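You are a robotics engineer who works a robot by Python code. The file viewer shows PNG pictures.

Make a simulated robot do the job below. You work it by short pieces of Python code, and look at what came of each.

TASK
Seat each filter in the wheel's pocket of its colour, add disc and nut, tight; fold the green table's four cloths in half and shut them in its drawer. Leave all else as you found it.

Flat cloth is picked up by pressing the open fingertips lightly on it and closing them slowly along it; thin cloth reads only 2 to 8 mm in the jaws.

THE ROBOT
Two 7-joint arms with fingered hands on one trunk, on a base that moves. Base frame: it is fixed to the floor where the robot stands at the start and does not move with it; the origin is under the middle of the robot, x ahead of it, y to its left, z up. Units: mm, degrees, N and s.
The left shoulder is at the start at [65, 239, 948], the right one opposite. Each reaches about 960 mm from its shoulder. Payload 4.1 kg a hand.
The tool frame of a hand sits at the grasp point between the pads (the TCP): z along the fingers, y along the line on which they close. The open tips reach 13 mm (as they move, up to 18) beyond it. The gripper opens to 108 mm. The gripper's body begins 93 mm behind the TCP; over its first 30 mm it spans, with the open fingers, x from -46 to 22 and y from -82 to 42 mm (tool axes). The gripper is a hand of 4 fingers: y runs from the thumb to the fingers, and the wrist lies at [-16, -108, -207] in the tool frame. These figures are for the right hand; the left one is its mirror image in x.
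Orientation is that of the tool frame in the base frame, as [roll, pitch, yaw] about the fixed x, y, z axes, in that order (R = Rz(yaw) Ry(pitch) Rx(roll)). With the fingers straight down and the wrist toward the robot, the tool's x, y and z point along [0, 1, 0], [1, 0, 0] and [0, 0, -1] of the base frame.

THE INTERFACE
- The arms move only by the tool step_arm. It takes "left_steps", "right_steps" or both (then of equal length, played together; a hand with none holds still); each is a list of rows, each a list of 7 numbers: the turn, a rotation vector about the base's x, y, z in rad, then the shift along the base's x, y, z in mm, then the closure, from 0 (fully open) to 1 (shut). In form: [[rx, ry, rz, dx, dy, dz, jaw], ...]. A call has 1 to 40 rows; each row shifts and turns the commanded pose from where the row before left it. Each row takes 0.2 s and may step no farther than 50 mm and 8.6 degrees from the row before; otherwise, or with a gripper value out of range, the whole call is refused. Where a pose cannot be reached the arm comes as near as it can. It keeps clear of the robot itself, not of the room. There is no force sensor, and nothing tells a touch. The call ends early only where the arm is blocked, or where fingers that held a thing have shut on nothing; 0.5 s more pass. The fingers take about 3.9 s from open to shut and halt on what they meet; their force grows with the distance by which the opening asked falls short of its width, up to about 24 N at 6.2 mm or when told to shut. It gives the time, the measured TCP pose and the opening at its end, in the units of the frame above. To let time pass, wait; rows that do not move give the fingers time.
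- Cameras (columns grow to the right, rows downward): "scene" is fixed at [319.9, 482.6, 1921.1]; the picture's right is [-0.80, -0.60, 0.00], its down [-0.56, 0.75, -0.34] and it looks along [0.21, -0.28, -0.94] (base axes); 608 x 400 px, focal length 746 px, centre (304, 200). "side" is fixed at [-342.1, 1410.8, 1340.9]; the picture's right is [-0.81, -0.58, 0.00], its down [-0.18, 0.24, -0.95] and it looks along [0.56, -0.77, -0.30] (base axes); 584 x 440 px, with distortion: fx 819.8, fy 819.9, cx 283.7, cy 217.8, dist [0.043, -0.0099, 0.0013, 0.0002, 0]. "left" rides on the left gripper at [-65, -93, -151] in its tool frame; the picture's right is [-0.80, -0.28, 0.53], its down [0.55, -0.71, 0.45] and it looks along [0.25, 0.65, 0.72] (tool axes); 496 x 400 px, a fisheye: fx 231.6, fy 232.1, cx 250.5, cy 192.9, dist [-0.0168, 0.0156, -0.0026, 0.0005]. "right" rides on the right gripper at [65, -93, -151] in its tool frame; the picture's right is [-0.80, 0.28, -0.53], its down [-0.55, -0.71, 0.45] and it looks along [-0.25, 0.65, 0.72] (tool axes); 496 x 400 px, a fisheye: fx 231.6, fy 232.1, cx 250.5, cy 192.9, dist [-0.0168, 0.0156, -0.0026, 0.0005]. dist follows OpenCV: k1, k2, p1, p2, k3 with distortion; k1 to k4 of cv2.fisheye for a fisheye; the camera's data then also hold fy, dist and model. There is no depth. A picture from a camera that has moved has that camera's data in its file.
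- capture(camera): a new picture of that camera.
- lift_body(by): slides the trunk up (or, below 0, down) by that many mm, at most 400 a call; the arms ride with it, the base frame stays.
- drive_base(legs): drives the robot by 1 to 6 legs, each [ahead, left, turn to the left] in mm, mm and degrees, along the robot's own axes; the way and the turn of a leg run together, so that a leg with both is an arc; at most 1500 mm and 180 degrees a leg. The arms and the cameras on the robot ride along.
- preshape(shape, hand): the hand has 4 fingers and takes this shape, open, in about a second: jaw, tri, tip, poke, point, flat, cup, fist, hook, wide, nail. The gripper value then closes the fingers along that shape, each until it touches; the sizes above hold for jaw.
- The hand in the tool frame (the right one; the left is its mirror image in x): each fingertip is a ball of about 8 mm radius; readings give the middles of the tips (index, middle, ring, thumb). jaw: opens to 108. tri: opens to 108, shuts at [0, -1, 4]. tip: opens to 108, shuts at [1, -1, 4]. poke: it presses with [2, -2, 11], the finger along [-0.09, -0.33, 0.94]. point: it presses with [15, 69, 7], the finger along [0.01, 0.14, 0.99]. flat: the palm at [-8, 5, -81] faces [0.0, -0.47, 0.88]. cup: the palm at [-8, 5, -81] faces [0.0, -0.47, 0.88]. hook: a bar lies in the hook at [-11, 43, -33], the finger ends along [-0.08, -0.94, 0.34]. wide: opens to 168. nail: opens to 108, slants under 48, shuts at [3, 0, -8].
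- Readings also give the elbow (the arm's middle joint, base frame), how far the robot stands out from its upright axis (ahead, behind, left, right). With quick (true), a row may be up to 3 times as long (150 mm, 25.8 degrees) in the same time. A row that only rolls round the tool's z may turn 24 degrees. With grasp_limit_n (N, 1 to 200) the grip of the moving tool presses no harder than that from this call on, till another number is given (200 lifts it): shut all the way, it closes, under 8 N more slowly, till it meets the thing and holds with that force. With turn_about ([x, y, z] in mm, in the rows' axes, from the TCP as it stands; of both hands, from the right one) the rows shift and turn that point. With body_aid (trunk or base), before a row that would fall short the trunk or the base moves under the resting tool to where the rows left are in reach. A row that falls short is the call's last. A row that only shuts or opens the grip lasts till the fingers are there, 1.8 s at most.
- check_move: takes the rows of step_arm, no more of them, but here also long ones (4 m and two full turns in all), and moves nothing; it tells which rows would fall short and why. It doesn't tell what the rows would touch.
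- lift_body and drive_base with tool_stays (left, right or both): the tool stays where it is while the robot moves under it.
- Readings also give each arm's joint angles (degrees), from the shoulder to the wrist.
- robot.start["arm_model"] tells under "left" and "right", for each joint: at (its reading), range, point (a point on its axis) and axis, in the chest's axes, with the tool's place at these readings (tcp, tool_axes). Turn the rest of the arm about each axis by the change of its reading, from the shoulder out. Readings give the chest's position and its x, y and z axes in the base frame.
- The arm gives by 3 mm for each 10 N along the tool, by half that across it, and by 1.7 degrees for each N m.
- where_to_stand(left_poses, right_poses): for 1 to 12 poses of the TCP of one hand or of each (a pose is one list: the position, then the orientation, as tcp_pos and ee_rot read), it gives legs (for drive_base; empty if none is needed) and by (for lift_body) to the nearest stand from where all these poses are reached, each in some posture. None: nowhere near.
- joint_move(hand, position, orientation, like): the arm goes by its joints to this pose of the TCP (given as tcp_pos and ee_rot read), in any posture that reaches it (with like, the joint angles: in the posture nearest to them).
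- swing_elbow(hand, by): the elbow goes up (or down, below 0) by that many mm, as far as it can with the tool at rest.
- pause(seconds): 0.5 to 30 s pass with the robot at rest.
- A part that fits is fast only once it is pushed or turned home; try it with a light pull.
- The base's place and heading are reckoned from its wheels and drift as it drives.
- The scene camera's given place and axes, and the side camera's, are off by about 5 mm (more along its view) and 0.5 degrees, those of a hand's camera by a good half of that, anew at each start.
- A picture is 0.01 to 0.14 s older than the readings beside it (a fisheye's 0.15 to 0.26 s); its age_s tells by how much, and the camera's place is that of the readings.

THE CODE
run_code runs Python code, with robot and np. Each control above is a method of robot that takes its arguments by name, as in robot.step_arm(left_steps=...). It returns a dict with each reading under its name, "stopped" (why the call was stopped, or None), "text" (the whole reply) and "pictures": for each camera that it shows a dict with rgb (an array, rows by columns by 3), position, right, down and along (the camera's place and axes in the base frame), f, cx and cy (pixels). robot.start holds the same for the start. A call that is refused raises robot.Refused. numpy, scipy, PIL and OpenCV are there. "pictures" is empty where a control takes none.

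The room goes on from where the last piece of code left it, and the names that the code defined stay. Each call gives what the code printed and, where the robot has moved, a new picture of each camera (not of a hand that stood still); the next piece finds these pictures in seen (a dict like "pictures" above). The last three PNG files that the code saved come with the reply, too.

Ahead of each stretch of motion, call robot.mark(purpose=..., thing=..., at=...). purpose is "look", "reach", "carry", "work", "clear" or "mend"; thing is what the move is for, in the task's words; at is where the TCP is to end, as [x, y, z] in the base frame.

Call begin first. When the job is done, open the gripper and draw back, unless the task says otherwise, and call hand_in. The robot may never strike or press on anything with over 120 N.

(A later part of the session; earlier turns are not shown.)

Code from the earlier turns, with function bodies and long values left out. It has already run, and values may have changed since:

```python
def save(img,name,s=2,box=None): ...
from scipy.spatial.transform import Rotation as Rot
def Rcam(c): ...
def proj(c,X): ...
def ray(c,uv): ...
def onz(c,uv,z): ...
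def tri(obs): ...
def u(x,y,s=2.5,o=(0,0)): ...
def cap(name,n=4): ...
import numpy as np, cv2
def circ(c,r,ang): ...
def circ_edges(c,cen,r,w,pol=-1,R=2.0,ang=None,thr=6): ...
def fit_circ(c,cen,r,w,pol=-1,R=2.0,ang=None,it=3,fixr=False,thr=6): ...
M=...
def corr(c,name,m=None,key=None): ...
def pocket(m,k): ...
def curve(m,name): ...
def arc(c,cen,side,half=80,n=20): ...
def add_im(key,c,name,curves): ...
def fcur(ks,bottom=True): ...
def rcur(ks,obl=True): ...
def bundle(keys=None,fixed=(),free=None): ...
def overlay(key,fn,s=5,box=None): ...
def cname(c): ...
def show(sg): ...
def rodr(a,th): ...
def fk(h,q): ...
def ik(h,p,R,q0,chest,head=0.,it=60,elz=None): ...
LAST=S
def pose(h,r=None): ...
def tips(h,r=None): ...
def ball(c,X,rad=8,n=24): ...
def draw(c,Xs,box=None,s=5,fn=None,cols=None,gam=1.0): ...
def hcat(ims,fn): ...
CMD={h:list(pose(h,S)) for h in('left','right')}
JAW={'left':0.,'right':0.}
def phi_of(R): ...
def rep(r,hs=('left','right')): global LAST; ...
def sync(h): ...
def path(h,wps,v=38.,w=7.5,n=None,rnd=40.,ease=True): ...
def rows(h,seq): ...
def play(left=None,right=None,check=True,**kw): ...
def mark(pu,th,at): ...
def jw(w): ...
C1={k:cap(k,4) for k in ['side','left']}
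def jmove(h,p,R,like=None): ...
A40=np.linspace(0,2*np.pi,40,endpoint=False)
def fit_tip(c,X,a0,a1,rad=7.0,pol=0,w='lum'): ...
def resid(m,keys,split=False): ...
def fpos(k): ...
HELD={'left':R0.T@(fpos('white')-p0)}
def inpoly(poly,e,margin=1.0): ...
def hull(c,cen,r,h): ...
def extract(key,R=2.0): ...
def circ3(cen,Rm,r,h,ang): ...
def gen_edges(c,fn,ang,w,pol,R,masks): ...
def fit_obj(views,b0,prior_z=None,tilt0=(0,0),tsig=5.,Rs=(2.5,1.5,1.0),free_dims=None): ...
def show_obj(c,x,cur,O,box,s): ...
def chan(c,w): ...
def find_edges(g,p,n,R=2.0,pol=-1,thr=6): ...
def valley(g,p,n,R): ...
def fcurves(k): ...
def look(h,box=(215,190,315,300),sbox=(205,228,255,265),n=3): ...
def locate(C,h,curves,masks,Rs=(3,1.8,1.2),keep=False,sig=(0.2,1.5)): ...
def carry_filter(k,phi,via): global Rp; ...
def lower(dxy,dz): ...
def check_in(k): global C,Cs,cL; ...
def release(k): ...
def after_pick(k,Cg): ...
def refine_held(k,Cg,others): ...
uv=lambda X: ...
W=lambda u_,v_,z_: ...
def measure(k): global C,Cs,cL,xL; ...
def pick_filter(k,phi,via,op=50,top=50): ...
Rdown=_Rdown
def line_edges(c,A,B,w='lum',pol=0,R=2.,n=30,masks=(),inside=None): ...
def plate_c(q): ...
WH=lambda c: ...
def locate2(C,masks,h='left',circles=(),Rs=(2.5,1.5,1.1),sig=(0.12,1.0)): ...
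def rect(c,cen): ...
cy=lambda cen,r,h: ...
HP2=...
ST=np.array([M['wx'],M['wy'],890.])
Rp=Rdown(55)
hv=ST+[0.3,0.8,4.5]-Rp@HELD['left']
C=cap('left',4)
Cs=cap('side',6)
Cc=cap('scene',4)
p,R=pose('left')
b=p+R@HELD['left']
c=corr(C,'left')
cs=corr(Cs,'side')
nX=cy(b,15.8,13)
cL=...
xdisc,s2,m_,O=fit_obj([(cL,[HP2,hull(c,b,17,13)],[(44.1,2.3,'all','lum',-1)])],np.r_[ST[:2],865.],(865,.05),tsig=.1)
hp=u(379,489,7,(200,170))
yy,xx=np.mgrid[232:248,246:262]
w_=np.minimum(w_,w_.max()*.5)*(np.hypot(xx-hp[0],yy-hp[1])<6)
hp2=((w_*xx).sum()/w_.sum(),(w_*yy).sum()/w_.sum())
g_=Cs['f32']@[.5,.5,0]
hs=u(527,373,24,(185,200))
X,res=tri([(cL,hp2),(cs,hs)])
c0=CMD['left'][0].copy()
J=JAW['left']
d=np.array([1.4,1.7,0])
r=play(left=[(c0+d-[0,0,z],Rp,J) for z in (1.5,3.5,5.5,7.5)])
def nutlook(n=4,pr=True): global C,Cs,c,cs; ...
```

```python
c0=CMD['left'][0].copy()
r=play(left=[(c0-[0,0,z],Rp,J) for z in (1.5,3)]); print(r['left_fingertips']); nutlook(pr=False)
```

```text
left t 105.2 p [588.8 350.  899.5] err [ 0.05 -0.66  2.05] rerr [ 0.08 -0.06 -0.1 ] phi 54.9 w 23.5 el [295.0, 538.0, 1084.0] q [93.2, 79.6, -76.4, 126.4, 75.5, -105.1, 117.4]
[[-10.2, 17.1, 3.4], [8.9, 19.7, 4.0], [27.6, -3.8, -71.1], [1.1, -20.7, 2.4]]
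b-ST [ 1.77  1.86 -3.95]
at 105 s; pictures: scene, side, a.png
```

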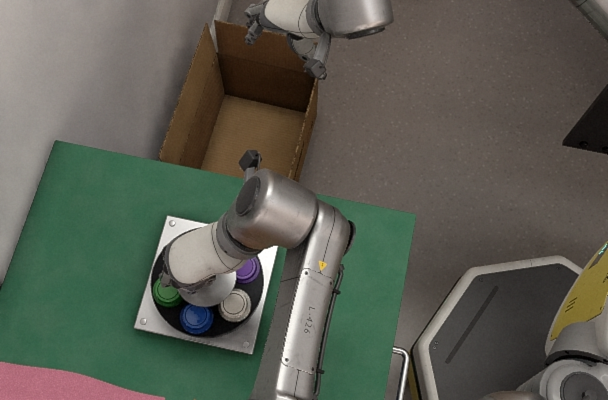

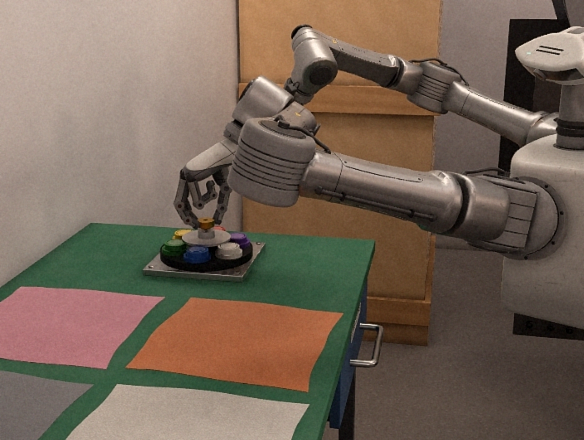

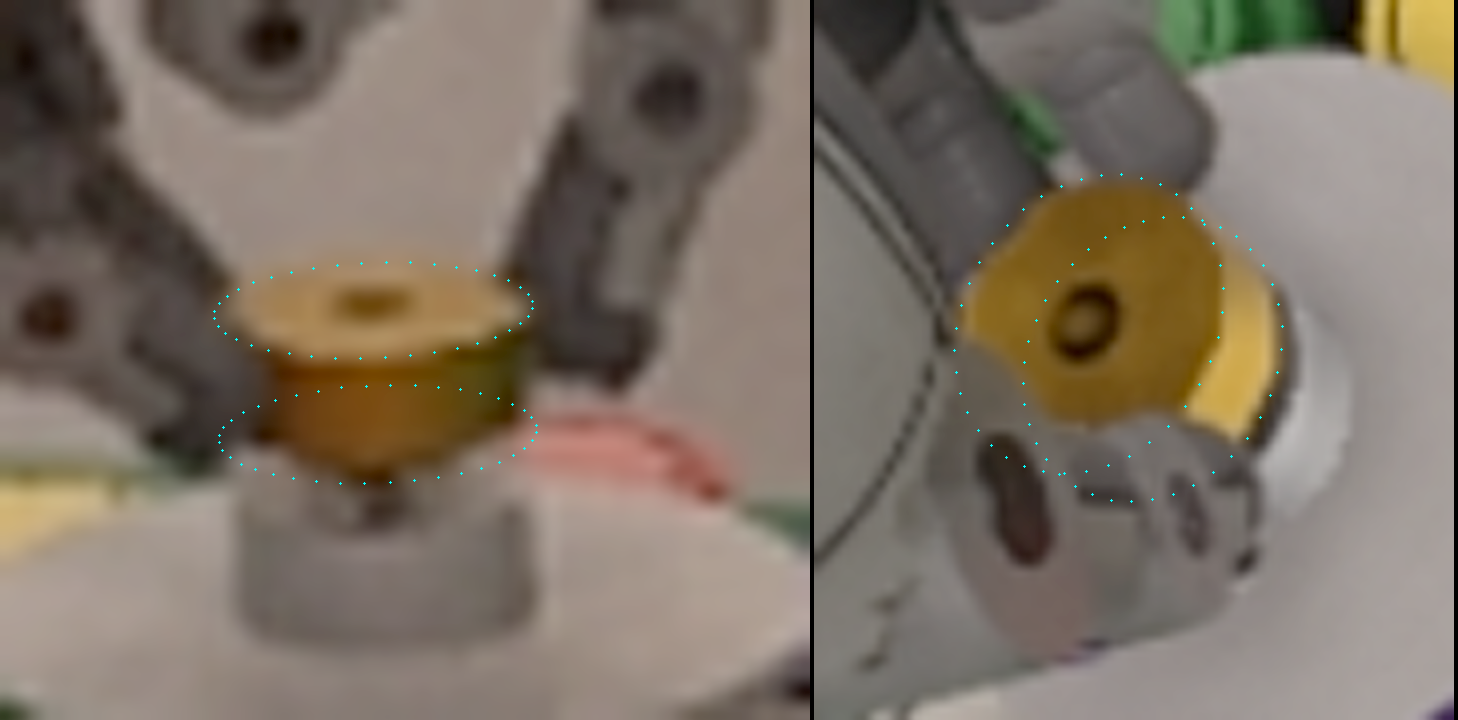

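```python
NT=np.array([1.75,1.2,0.])
def axis_at(phi): return np.r_[ST[:2],0]+np.array([np.interp(phi,[-95,-30,55],[-0.8,0.7,1.5]),np.interp(phi,[-95,-30,55],[1.4,0.9,2.0]),0])
def npose(phi,z,nt=None):
    R=Rdown(phi); p=axis_at(phi)-R@(NT if nt is None else nt); p[2]=z; return p,R
print(CMD['left'][0],npose(55,897.5)[0])
z0=CMD['left'][0][2]; mark('work','nut',npose(-120,z0-0.7)[0])
phs=55-np.cumsum([5]+[8.25]*20+[5])
r=play(left=[(*npose(ph,z0-0.7*(55-ph)/175),J) for ph in phs]); print(r['left_fingertips'],r['text'].split('allow')[1][:60])
nutlook(pr=False)
```

```text
[588.75 350.66 897.45] [588.82 350.5  897.5 ]
left t 110.1 p [584.1 352.7 898.7] err [-0.75 -1.1   1.95] rerr [-0.14 -0.04 -0.1 ] phi -120.1 w 24.2 el [324.0, 529.0, 1046.0] q [83.5, 74.0, -59.0, 83.4, 137.5, -103.3, -80.0]
[[-9.2, 17.5, 4.2], [8.9, 19.7, 4.0], [27.6, -3.8, -71.1], [1.1, -20.7, 2.4]]  a turn about the tool's z of: [90.0, -270.0]
trunk travel l
b-ST [-1.79 -0.1  -4.74]
at 110 s; pictures: scene, left, side, a.png
```

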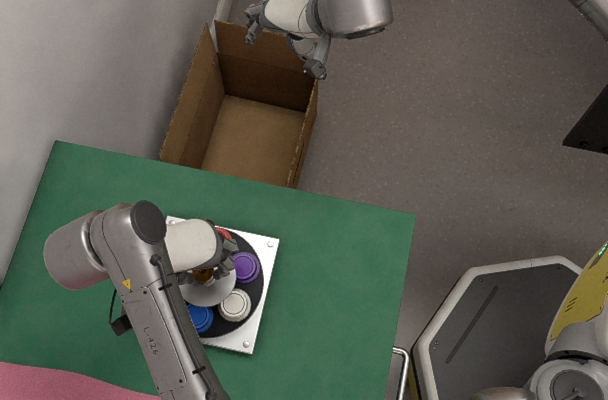

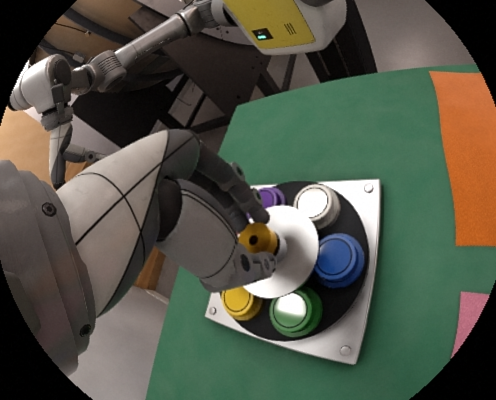

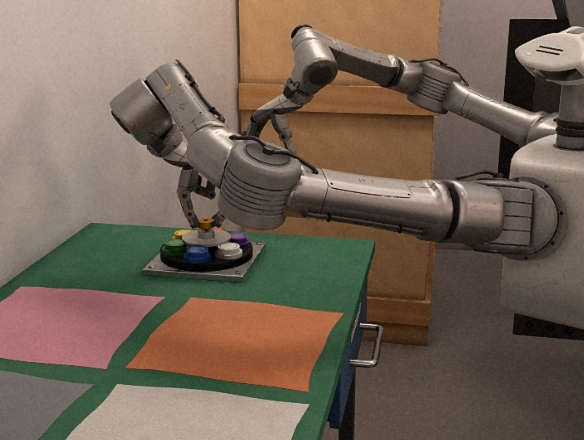

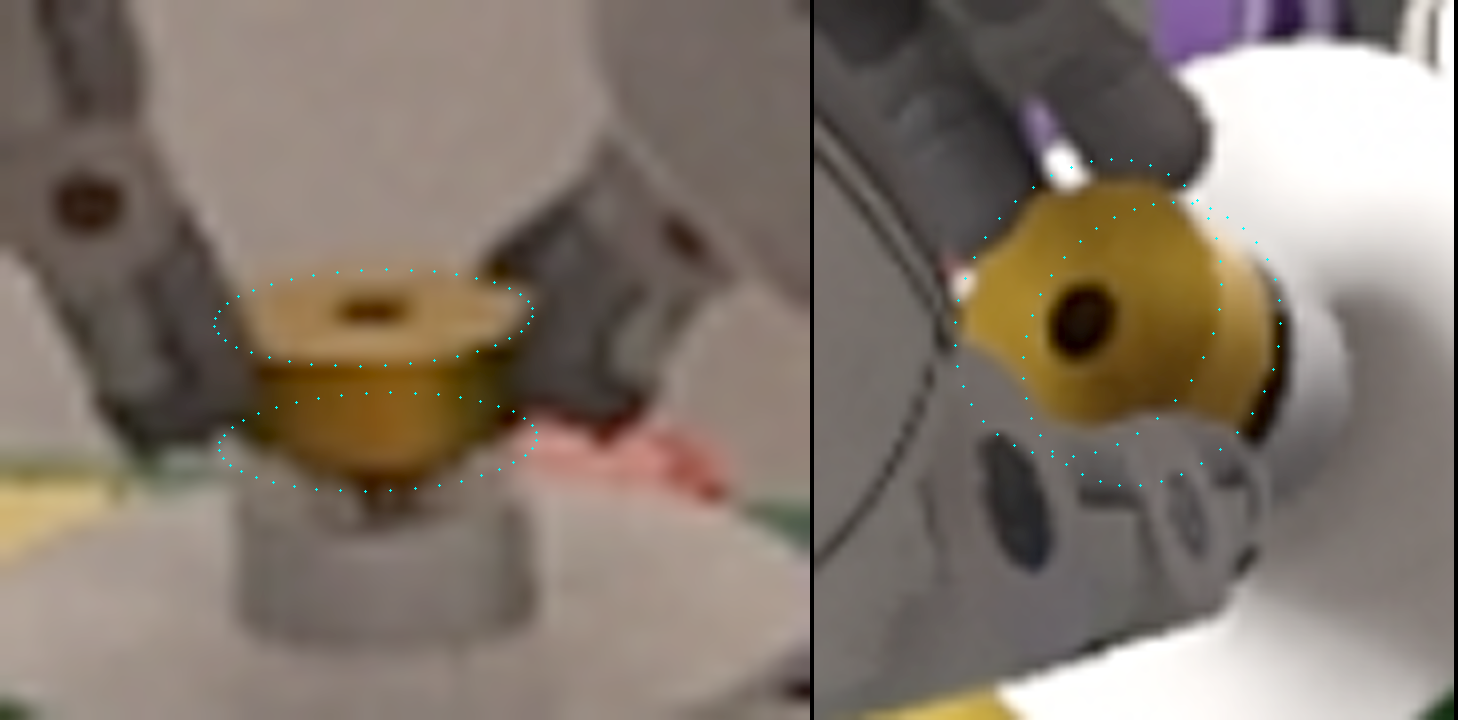

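```python
seq=[(*npose(ph,897),J) for ph in list(np.arange(-130,-201,-10))+list(np.arange(-180,121,20))]
print(robot.check_move(left_steps=rows('left',seq))['text'])
q=LAST['left_joint angles']; ch=np.array(LAST['chest position'])
for ph in (-150,-170,-190): print(ph,*ik('left',npose(ph,897)[0],Rdown(ph),q,ch))
q=[93.2,79.6,-76.4,126.4,75.5,-105.1,117.4]
for ph in (70,85,100): print(ph,*ik('left',npose(ph,897)[0],Rdown(ph),q,ch))
```

```text
every row is in reach
left fingertips at the last pose, as now bent (base frame): [[589.0, 371.0, 894.0], [572.0, 364.0, 894.0], [568.0, 334.0, 968.0], [599.0, 333.0, 894.0]]
-150 [  98.13   67.45  -82.89   75.84  141.68 -113.37 -111.96] 5.008765574984546e-13 [ 357.34  480.78 1094.36] 1.6292328113604526
-170 [ 105.94   63.46  -96.09   76.19  140.52 -115.   -133.02] 10.522659382557027 [ 368.22  451.33 1123.7 ] 0.0
-190 [ 111.16   60.94 -104.23   80.51  135.5  -115.   -152.17] 13.158693455042688 [ 370.75  431.73 1145.26] 0.0
70 [ 115.35   75.28 -105.29  121.84   85.58  -98.51  132.41] 5.766320646899452e-13 [ 299.4   497.55 1156.51] 16.49334576027354
85 [ 120.29   70.13 -111.8   116.36   94.7  -100.3   144.01] 5.121425777767903e-13 [ 314.    468.68 1178.46] 14.700996239737478
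100 [ 124.03   64.95 -117.88  109.84  104.63 -100.84  153.84] 6.459154596331872e-13 [ 326.54  438.66 1196.92] 14.157331633366297
at 110 s; pictures: scene, side
```

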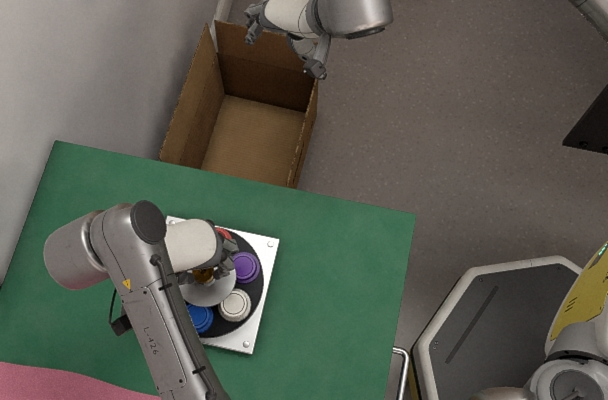

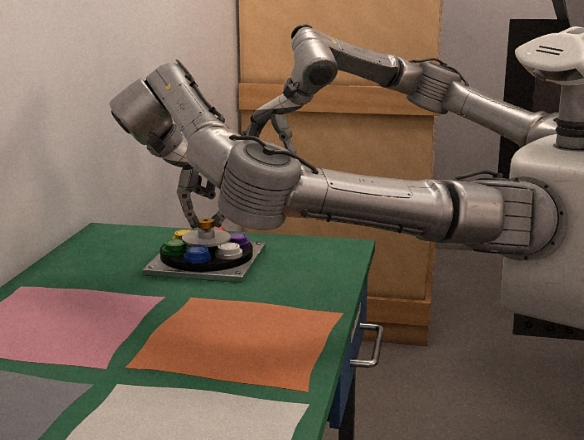

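```python
ZN=898.6   # TCP height that fits the nut now
def regrip(ph1,N=16):
    ph0=phi_of(CMD['left'][1]); p,R=npose(ph0,ZN)
    n=int(np.ceil((ph1-ph0)/21)); w=np.ones(n+1); w[0]=w[-1]=0.5; phs=ph0+np.cumsum(w)/w.sum()*(ph1-ph0)
    seq=[(p,R,JAW['left']),(p,R,jw(44))]+[(p,Rdown(a),jw(44)) for a in phs]
    p1,R1=npose(ph1,ZN); seq+=[(p1,R1,jw(44)),(p1,R1,jw(44))]
    play(left=seq,check=False); r=play(left=[(p1,R1,jw(10))],grasp_limit_n=N,check=False); print(r['left_fingertips'])
def stroke(ph1,pitch=1.5,press=0.8):
    global ZN
    ph0=phi_of(CMD['left'][1]); n=int(np.ceil((ph0-ph1)/8.5)); w=np.ones(n+1); w[0]=w[-1]=0.5; phs=ph0-np.cumsum(w)/w.sum()*(ph0-ph1)
    r=play(left=[(*npose(a,ZN-press*min(1,(i+1)/3)-pitch*(ph0-a)/360),JAW['left']) for i,a in enumerate(phs)],check=False); print(r['left_fingertips'])
    ZN-=pitch*(ph0-ph1)/360
def nutz():
    global Cs
    Cs=cap('side',5); g_=255*((Cs['f32']@[.5,.5,0])/255)**2.2
    col=g_[212:240,204:208].mean(1); print(np.arange(216,234)); print((255*(col[4:22]/255)**(1/2.2)).round().astype(int))
nutz()
regrip(80); stroke(-140); nutz(); nutlook(pr=False)
```

```text
[216 217 218 219 220 221 222 223 224 225 226 227 228 229 230 231 232 233]
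[119 120 115  79  49 111 117  71  73  75  76  77  65  30  41  51  65  96]
left t 114.5 p [589.5 350.2 899.6] err [-0.08 -0.8   1.  ] rerr [ 0.08 -0.12  0.  ] phi 80.0 w 44.0 el [317.0, 498.0, 1134.0] q [108.4, 73.7, -94.3, 119.1, 89.0, -108.7, 140.9]
left t 116.0 p [589.8 350.3 899.4] err [ 0.22 -0.7   0.8 ] rerr [ 0.08 -0.12 -0.1 ] phi 79.9 w 21.6 el [317.0, 498.0, 1133.0] q [108.3, 73.7, -94.3, 119.2, 88.8, -108.7, 140.8]
[[-8.3, 17.1, 3.5], [10.1, 19.4, 5.1], [27.4, -7.1, -65.8], [0.8, -21.7, 3.2]]
left t 121.9 p [585.3 353.4 898.2] err [-0.26 -0.6   1.32] rerr [-0.27  0.16  0.3 ] phi -139.7 w 21.8 el [344.0, 498.0, 1084.0] q [95.3, 70.3, -77.1, 78.1, 142.2, -109.8, -101.1]
[[-10.3, 16.6, 4.9], [9.3, 19.3, 5.1], [27.3, -3.8, -72.0], [0.8, -21.7, 3.2]]
[216 217 218 219 220 221 222 223 224 225 226 227 228 229 230 231 232 233]
[117 120 118 109  51 101 120  94  72  76  77  77  75  47  35  36  63  97]
b-ST [-1.44  0.48 -5.24]
at 122 s; pictures: scene, left, side, a.png
```

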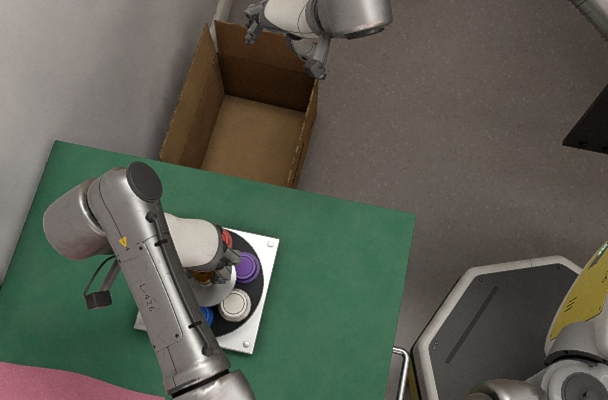

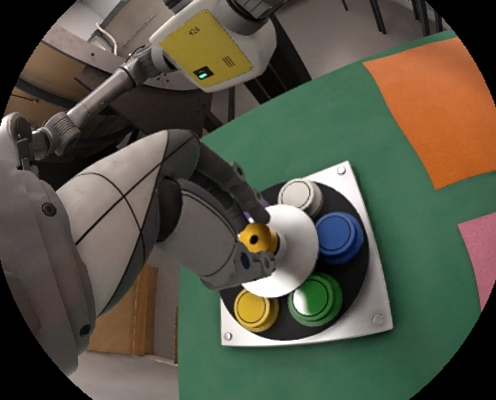

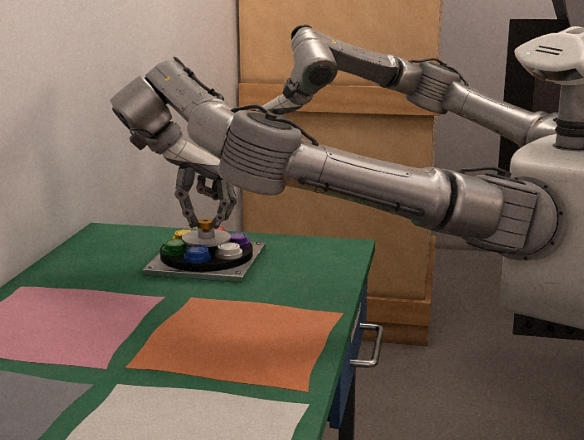

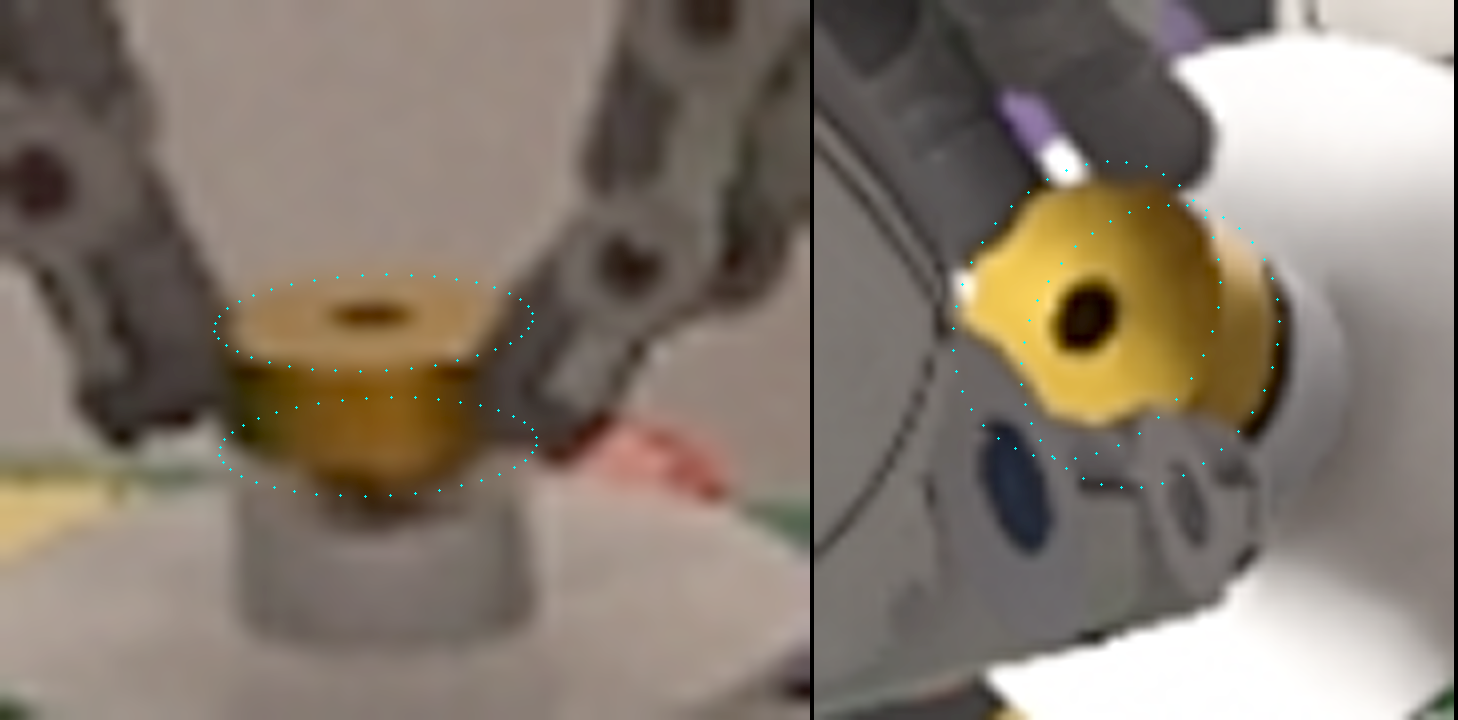

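```python
def nutz():
    global Cs
    Cs=cap('side',5); g_=255*((Cs['f32']@[.5,.5,0])/255)**2.2
    col=g_[216:236,203:208].mean(1); top=np.median(col[1:3]) if col[2]>0.8*col[1] else col[1]
    i=np.argmin(col[2:9]+np.arange(7)*2.)+2
    print('side col',(255*(col/255)**(1/2.2)).round().astype(int))
def nutimg():
    Ck=cap('left',2); return draw(Ck,[],(230,212,285,267),8,gam=.7)
ZN=897.9; ims=[]
for i in range(2):
    regrip(80); ims.append(nutimg()); stroke(-140,1.25); ims.append(nutimg()); nutz()
hcat(ims,'b.png'); nutlook(pr=False)
```

```text
left t 126.5 p [589.7 350.  899.3] err [ 0.12 -1.    1.4 ] rerr [-0.03 -0.2  -0.1 ] phi 79.9 w 43.6 el [310.0, 487.0, 1159.0] q [115.6, 73.0, -104.0, 119.2, 90.7, -103.4, 140.8]
left t 128.0 p [590.2 350.1 898.9] err [ 0.62 -0.9   1.  ] rerr [ 0.06 -0.21 -0.2 ] phi 79.8 w 23.3 el [310.0, 488.0, 1159.0] q [115.6, 73.0, -104.0, 119.2, 90.6, -103.4, 140.8]
[[-8.8, 17.6, 4.5], [10.2, 19.5, 4.0], [26.3, -8.4, -65.8], [0.9, -20.5, 3.0]]
left t 133.9 p [584.9 354.5 898.1] err [-0.66  0.5   1.76] rerr [-0.28  0.02  0.1 ] phi -139.9 w 23.5 el [343.0, 497.0, 1090.0] q [96.9, 70.4, -79.8, 77.9, 143.0, -109.3, -102.3]
[[-10.1, 16.7, 3.6], [9.6, 19.5, 4.8], [26.6, -4.3, -70.9], [0.9, -20.5, 3.0]]
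side col [119 119 117 117  70  74 122 107  71  73  73  73  75  50  25  25  58  94  90  86]
left t 138.4 p [589.1 349.7 898.9] err [-0.48 -1.3   1.76] rerr [-0.28  0.15  0.2 ] phi 80.2 w 45.5 el [310.0, 486.0, 1159.0] q [116.1, 72.9, -104.3, 118.8, 91.4, -103.3, 140.8]
left t 139.9 p [589.  350.  898.6] err [-0.58 -1.    1.46] rerr [-0.18  0.13  0.2 ] phi 80.2 w 25.3 el [310.0, 486.0, 1159.0] q [116.1, 72.9, -104.4, 118.9, 91.4, -103.4, 140.8]
[[-10.7, 18.1, 4.2], [9.6, 20.5, 3.5], [27.2, -6.5, -65.8], [2.0, -19.9, 3.1]]
left t 145.8 p [585.7 353.7 898. ] err [ 0.14 -0.3   2.43] rerr [-0.38 -0.32 -0.  ] phi -140.0 w 24.0 el [342.0, 496.0, 1093.0] q [97.7, 70.5, -81.1, 78.1, 143.4, -108.6, -103.0]
[[-8.5, 17.4, 3.9], [9.6, 20.5, 3.5], [27.9, -5.0, -71.3], [2.0, -19.9, 3.1]]
side col [119 118 118 116 104  54 116 115  85  72  73  74  74  68  35  20  56  96  90  86]
b-ST [-0.94  0.75 -5.43]
at 146 s; pictures: scene, side, b.png, a.png
```

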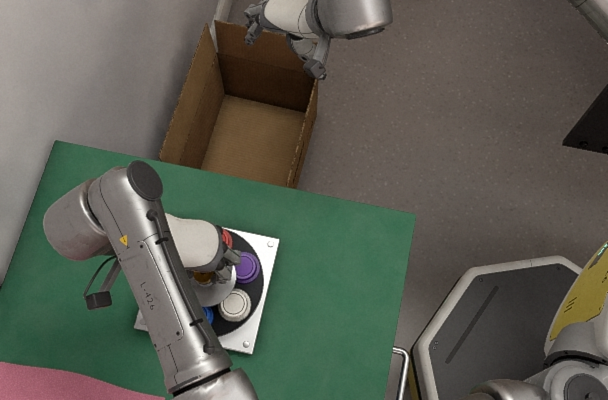

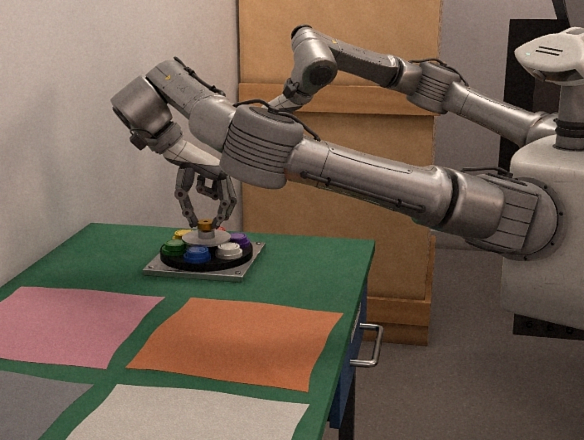

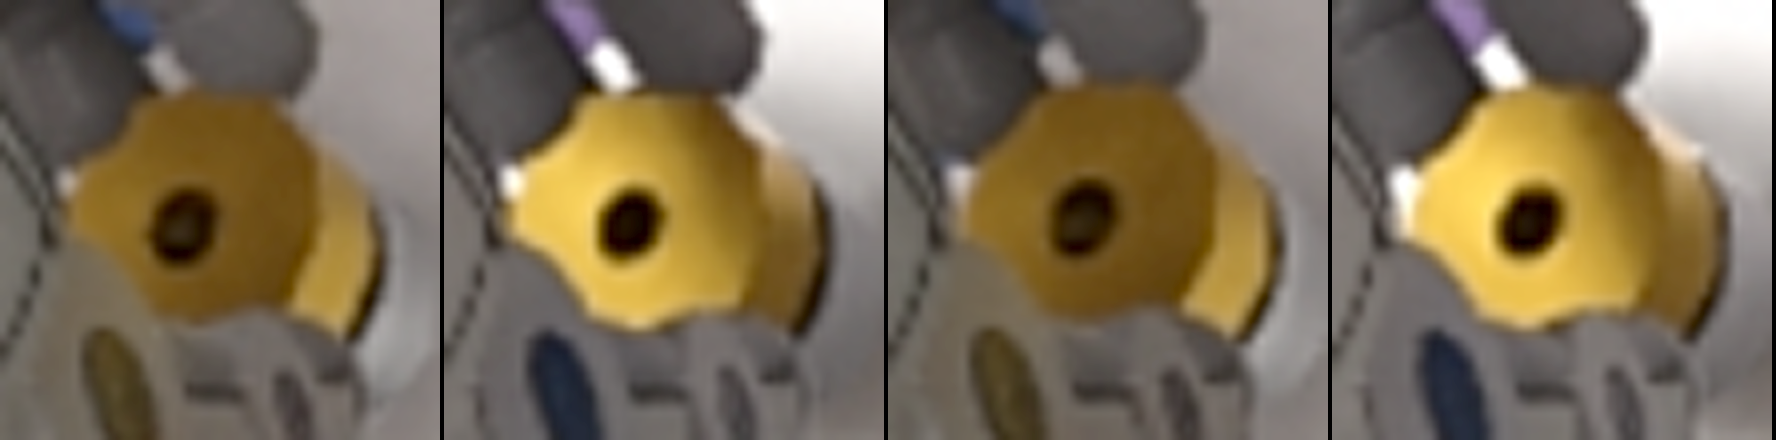

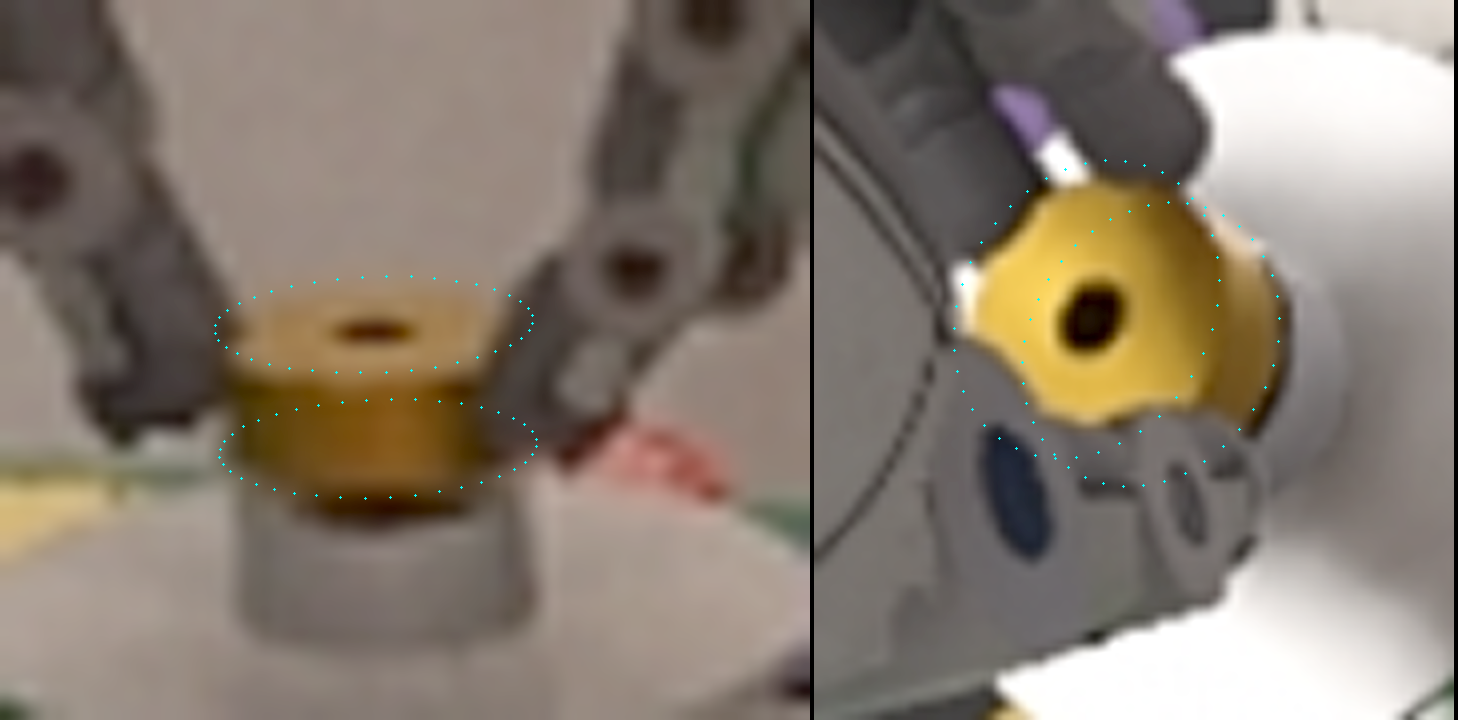

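```python
def rows(h,seq,ret=False):
    p,R=CMD[h]; p=p.copy(); o=[]
    for p2,R2,j in seq:
        rv=np.round(Rot.from_matrix(R2@R.T).as_rotvec(),3); d=np.round(p2-p,1)
        o.append([float(x) for x in np.r_[rv,d,round(j,3)]]); p=p+d; R=Rot.from_rotvec(rv).as_matrix()@R
    return (o,p,R) if ret else o
def play(left=None,right=None,check=True,**kw):
    seqs={h:list(s) for h,s in (('left',left),('right',right)) if s}
    n=max(len(s) for s in seqs.values())
    for h in seqs: seqs[h]+= [seqs[h][-1]]*(n-len(seqs[h]))
    rr={h:rows(h,s,True) for h,s in seqs.items()}; a={h+'_steps':v[0] for h,v in rr.items()}
    if check:
        t=robot.check_move(**a)['text']
        if 'every row is in reach' not in t: raise RuntimeError(t)
    r=robot.step_arm(**a,**kw)
    for h,s in seqs.items(): CMD[h]=[rr[h][1],rr[h][2]]; JAW[h]=s[-1][2]
    return rep(r,list(seqs))
CMD['left'][0]=CMD['left'][0]+[0.1,-0.6,2.4]; CMD['left'][1]=Rot.from_rotvec(np.radians([-0.2,-0.05,0])).as_matrix()@CMD['left'][1]
def regrip(ph1,N=16):
    ph0=phi_of(CMD['left'][1]); p,R=npose(ph0,ZN)
    n=int(np.ceil((ph1-ph0)/21)); w=np.ones(n+1); w[0]=w[-1]=0.5; phs=ph0+np.cumsum(w)/w.sum()*(ph1-ph0)
    seq=[(p,R,JAW['left']),(p,R,jw(42))]+[(p,Rdown(a),jw(42)) for a in phs]
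    p1,R1=npose(ph1,ZN); seq[-1]=(p1,R1,jw(42)) if phs[-1]-phs[-2]<8.5 else seq[-1]
    seq+=[(p1,R1,jw(42)),(p1,R1,jw(10))]
    r=play(left=seq,check=False,grasp_limit_n=N); print(r['left_fingertips'])
def stroke(ph1,pitch=1.25,press=0.4,sp=14.):
    global ZN
    ph0=phi_of(CMD['left'][1]); n=int(np.ceil((ph0-ph1)/sp)); w=np.ones(n+1); w[0]=w[-1]=0.5; phs=ph0-np.cumsum(w)/w.sum()*(ph0-ph1)
    r=play(left=[(*npose(a,ZN-press*min(1,(i+1)/3)-pitch*(ph0-a)/360),JAW['left']) for i,a in enumerate(phs)],check=False); print(r['left_fingertips'])
    ZN-=pitch*(ph0-ph1)/360
ZN=896.6; ims=[]
regrip(80); ims.append(nutimg())
try: stroke(-140); SP=14.
except robot.Refused as e: print(e); SP=8.4; stroke(-140,sp=SP)
ims.append(nutimg()); nutz(); hcat(ims,'b.png')
```

```text
left t 151.5 p [589.  349.9 896.4] err [-0.56 -1.1  -0.17] rerr [-0.33 -0.07 -0.12] phi 79.9 w 27.7 el [308.0, 485.0, 1165.0] q [117.3, 72.8, -106.6, 119.2, 91.3, -101.7, 140.9]
[[-9.5, 18.7, 3.9], [8.6, 20.8, 3.4], [27.2, -7.6, -65.5], [1.3, -21.5, 1.5]]
left t 155.4 p [585.5 353.6 895.6] err [-0.06 -0.4   0.13] rerr [-0.03  0.23  0.2 ] phi -139.8 w 25.3 el [343.0, 494.0, 1097.0] q [98.8, 70.3, -83.4, 77.9, 144.0, -108.1, -103.6]
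[[-9.5, 17.7, 4.0], [10.2, 19.5, 4.0], [27.0, -3.1, -70.9], [1.4, -20.8, 3.5]]
side col [118 118 119 117 119  60  84 124  96  68  71  70  71  72  43  28  61  95  90  85]
at 155 s; pictures: scene, side, b.png
```

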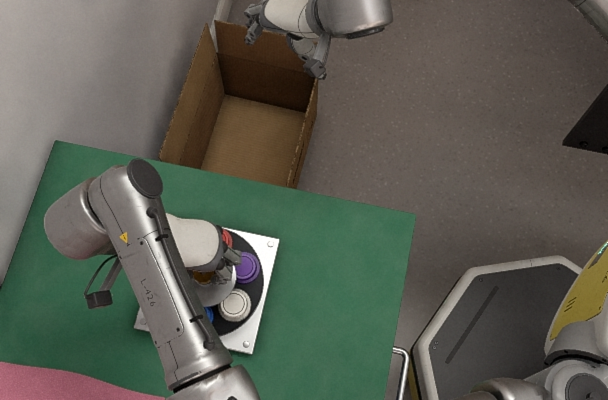

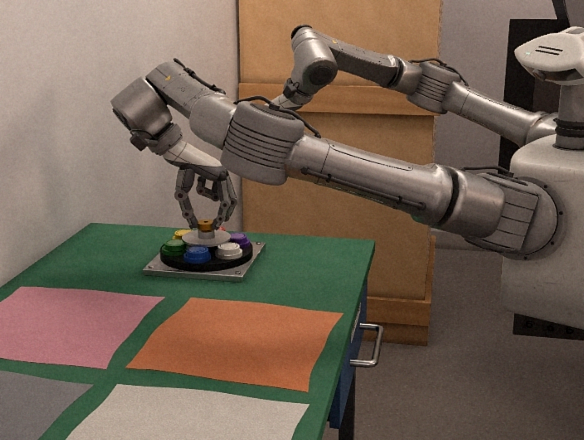

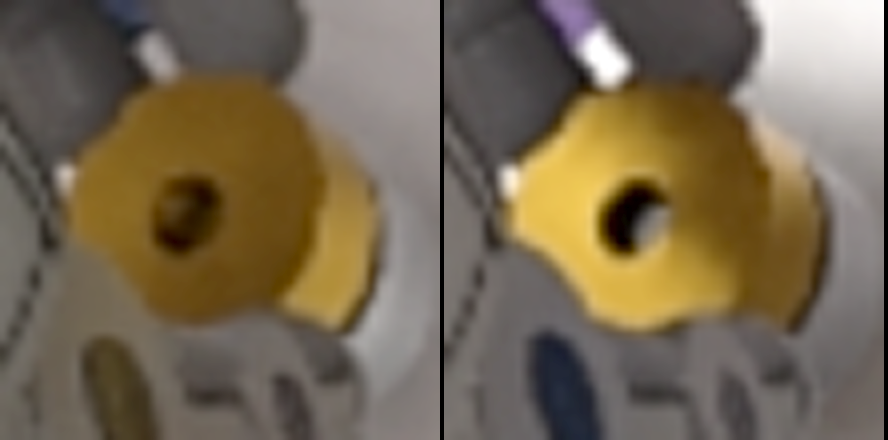

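```python
def nutrow():
    global Cs
    Cs=cap('side',6); g_=255*((Cs['f32']@[.5,.5,0])/255)**2.2
    col=np.r_[g_[214:238,199:202].mean(1)]; col2=g_[214:238,203:209].mean(1)
    # lower rim of the nut's top face, on the columns that the fingers leave free
    top=np.median(col2[4:6]); side=np.median(col2[12:15]); fr=np.clip((col2[9:13]-side)/(top-side),0,1)
    y=222.5+fr.sum(); print('rim row',round(y,2),(255*(col2[3:20]/255)**(1/2.2)).round().astype(int)); return y
y0=nutrow(); ims=[]
for i in range(3):
    regrip(80); ims.append(nutimg()); stroke(-140); ims.append(nutimg()); y1=nutrow()
    if y1-y0<0.2: break
    y0=y1
hcat(ims[-4:],'b.png'); nutlook(pr=False)
```

```text
rim row 223.94 [118 119 117 119  70  92 123  95  68  70  70  71  72  41  29  63  94]
left t 161.3 p [589.9 350.4 895.9] err [ 0.34 -0.6   0.03] rerr [-0.11 -0.01  0.18] phi 80.2 w 23.8 el [308.0, 482.0, 1169.0] q [118.5, 72.3, -108.2, 119.0, 91.6, -101.0, 141.1]
[[-8.9, 17.5, 4.4], [10.2, 19.5, 4.0], [27.9, -6.6, -66.2], [1.4, -20.8, 3.5]]
left t 165.2 p [584.  354.9 895.4] err [-1.56  0.9   0.73] rerr [-0.36  0.47  0.5 ] phi -139.5 w 24.0 el [342.0, 494.0, 1097.0] q [98.9, 70.4, -83.7, 77.7, 144.5, -108.1, -103.5]
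[[-8.2, 16.0, 3.2], [10.2, 19.5, 4.0], [28.0, -4.8, -71.0], [1.4, -20.8, 3.5]]
rim row 224.07 [117 118 116 115  78  71 120 100  74  73  73  73  75  49  32  64  95]
b-ST [-2.8   1.95 -8.03]
at 165 s; pictures: scene, side, b.png, a.png
```

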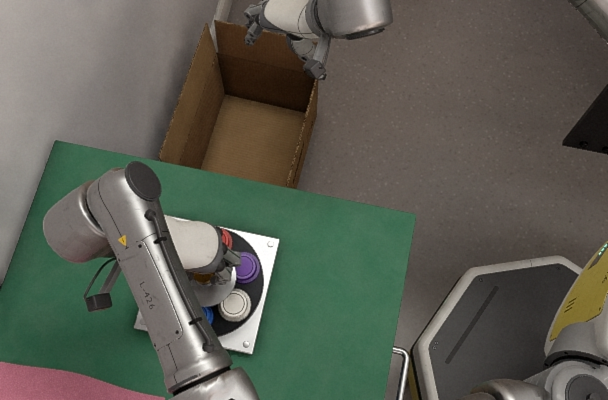

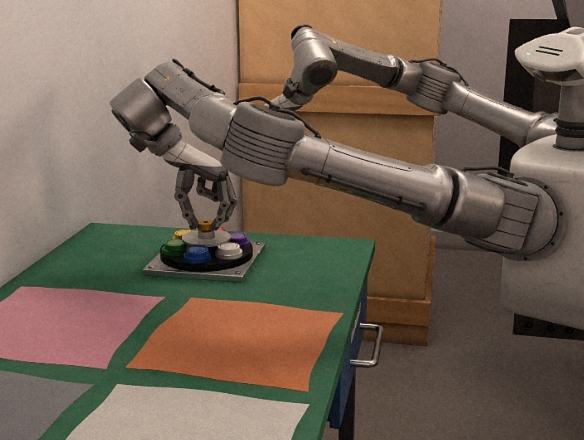

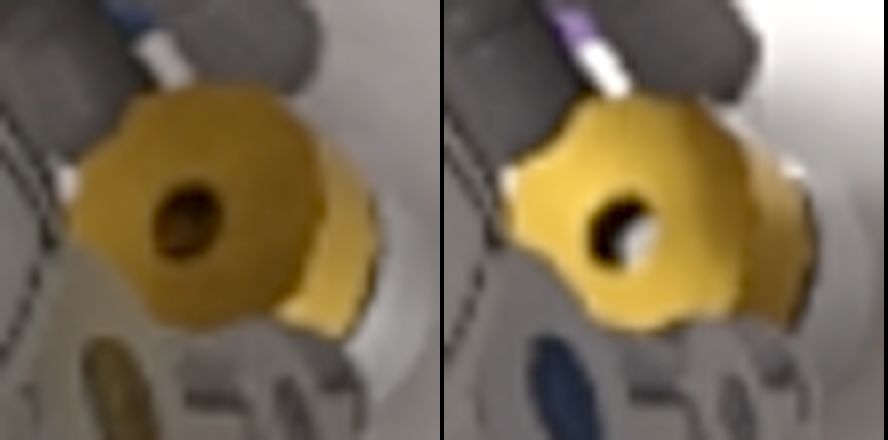

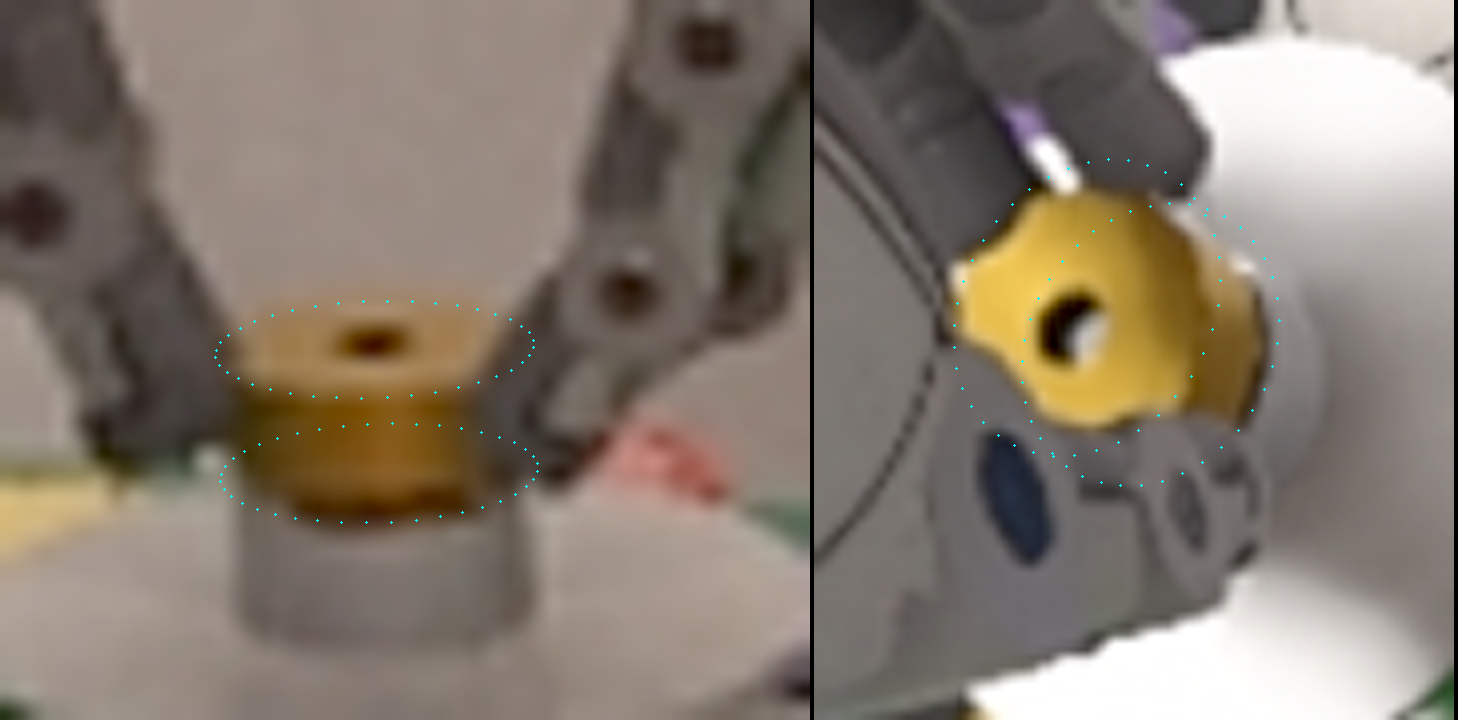

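```python
def facets(Ck,zt_):
    c=corr(Ck,'left'); g_=Ck['f32']
    hp0=proj(c,np.r_[ST[:2],zt_])[0]
    x,s2,m_,O=fit_obj([(c,[],[(4.3,0,'all',[1,0,-1],1)])],np.r_[ST[:2],zt_],(zt_,.05),tsig=.1,Rs=(3,2,1.2))
    cen=x[:3]; s_=16; n_=44*s_; gx,gy=np.meshgrid((np.arange(n_)-n_/2)/s_,(np.arange(n_)-n_/2)/s_)
    q=proj(c,np.c_[cen[0]+gx.ravel(),cen[1]-gy.ravel(),np.full(gx.size,cen[2])]).astype(np.float32).reshape(n_,n_,2)
    im=cv2.remap(Ck['rgb'],q[...,0],q[...,1],cv2.INTER_CUBIC); return (255*(im/255.)**.7).astype(np.uint8)
ZN=895.4
p,R=npose(-140,ZN); seq=[(p,R,JAW['left']),(p,R,jw(44))]+[(p,Rdown(a),jw(44)) for a in (-130,-112,-94,-76,-66)]+[(*npose(-60,ZN),jw(44))]
play(left=seq,check=False); F0=cap('left',4)
play(left=[(*npose(-60,ZN),1.0)],grasp_limit_n=200,check=False); print(LAST['left_fingertips']); F1=cap('left',3)
stroke(-105,pitch=0,press=0.2,sp=5); F2=cap('left',3); nutrow()
hcat([facets(F,896.) for F in (F0,F1,F2)],'b.png')
```

```text
left t 168.5 p [584.  351.4 896.1] err [-0.46 -0.4   0.73] rerr [-0.19  0.15  0.22] phi -59.8 w 45.1 el [216.0, 565.0, 1118.0] q [108.6, 91.9, -96.9, 108.1, 130.2, -56.2, -30.7]
left t 170.4 p [584.  351.5 895.7] err [-0.46 -0.3   0.33] rerr [-0.14  0.06  0.22] phi -59.8 w 22.4 el [216.0, 565.0, 1118.0] q [108.6, 92.0, -96.9, 108.1, 130.2, -56.1, -30.7]
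[[-10.1, 17.6, 5.3], [10.7, 21.1, 3.4], [27.6, -7.5, -65.5], [0.9, -20.1, 3.1]]
left t 172.9 p [579.7 355.7 895.2] err [-4.66  2.2   0.03] rerr [0.14 0.51 0.79] phi -104.2 w 21.1 el [289.0, 533.0, 1105.0] q [100.4, 80.3, -87.1, 87.7, 145.7, -86.2, -76.3]
[[-10.3, 13.3, 3.0], [11.1, 21.8, 4.0], [28.0, -3.2, -71.2], [0.0, -16.2, 1.4]]
rim row 223.87 [117 118 115 112  75  67 114  90  61  60  61  61  60  39  24  59  93]
at 173 s; pictures: scene, left, side
```

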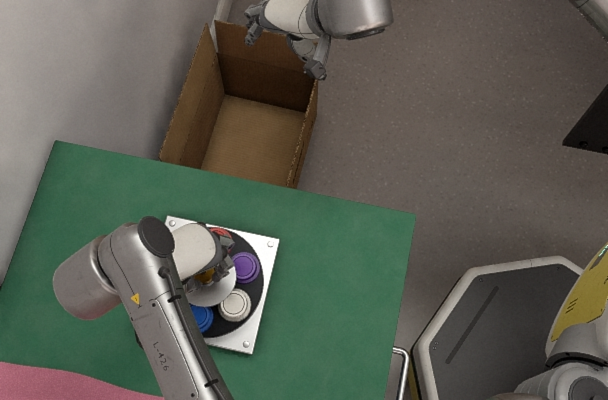

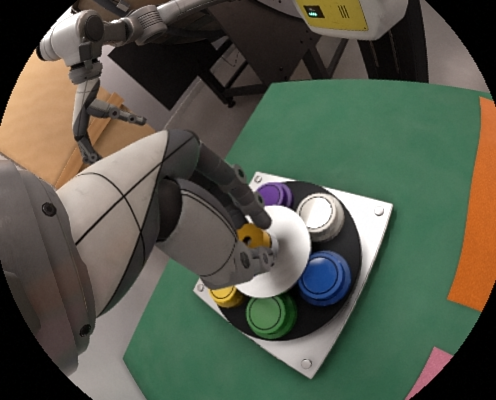

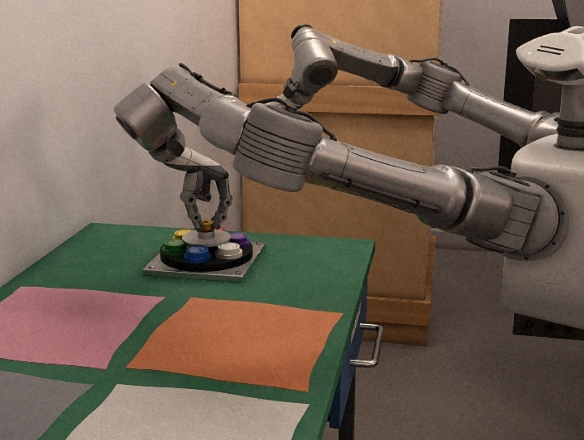

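```python
p,R=CMD['left']; pm=pose('left')[0]; pq=np.r_[p[:2]*0.5+pm[:2]*0.5,p[2]]
mark('clear','nut',p+[0,0,45])
play(left=[(pq,Rdown(-101),1.0),(pq,Rdown(-101),jw(50)),(p+[0,0,10],Rdown(-99),jw(52)),(p+[0,0,32],Rdown(-95),jw(54)),(p+[0,0,45],Rdown(-90),jw(54))],check=False)
F3=cap('left',4); Cs=cap('side',4)
hcat([facets(F,896.) for F in (F0,F3)],'nut.png')
draw(corr(Cs,'side'),[],(160,212,255,270),14,'b.png',gam=.7)
s1=corr(C1['side'],'side'); ZT=M['zt']
for nm,pp in {'orange':[(186,298),(342,313),(308,389),(126,367)],'pink':[(20,287),(165,297),(107,368),(0,359)],'white':[(117,384),(309,404)],'grey':[(94,384),(0,371)],'edge':[(374.5,240),(321,439)]}.items():
    print(nm,uv(onz(s1,pp,ZT+1)).round().tolist())
```

```text
left t 175.5 p [584.5 353.2 941.1] err [ 0.14 -0.3   0.93] rerr [0.11 0.13 0.18] phi -89.8 w 53.5 el [265.0, 539.0, 1123.0] q [106.5, 83.7, -88.6, 89.8, 144.8, -81.0, -62.0]
orange [[660.0, 260.0, 823.0], [405.0, 271.0, 823.0], [416.0, 511.0, 823.0], [666.0, 500.0, 823.0]]
pink [[946.0, 267.0, 823.0], [694.0, 263.0, 823.0], [689.0, 507.0, 823.0], [844.0, 509.0, 823.0]]
white [[659.0, 545.0, 823.0], [408.0, 547.0, 823.0]]
grey [[688.0, 551.0, 823.0], [826.0, 540.0, 823.0]]
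edge [[389.0, -82.0, 823.0], [382.0, 620.0, 823.0]]
at 175 s; pictures: scene, left, side, nut.png, b.png
```

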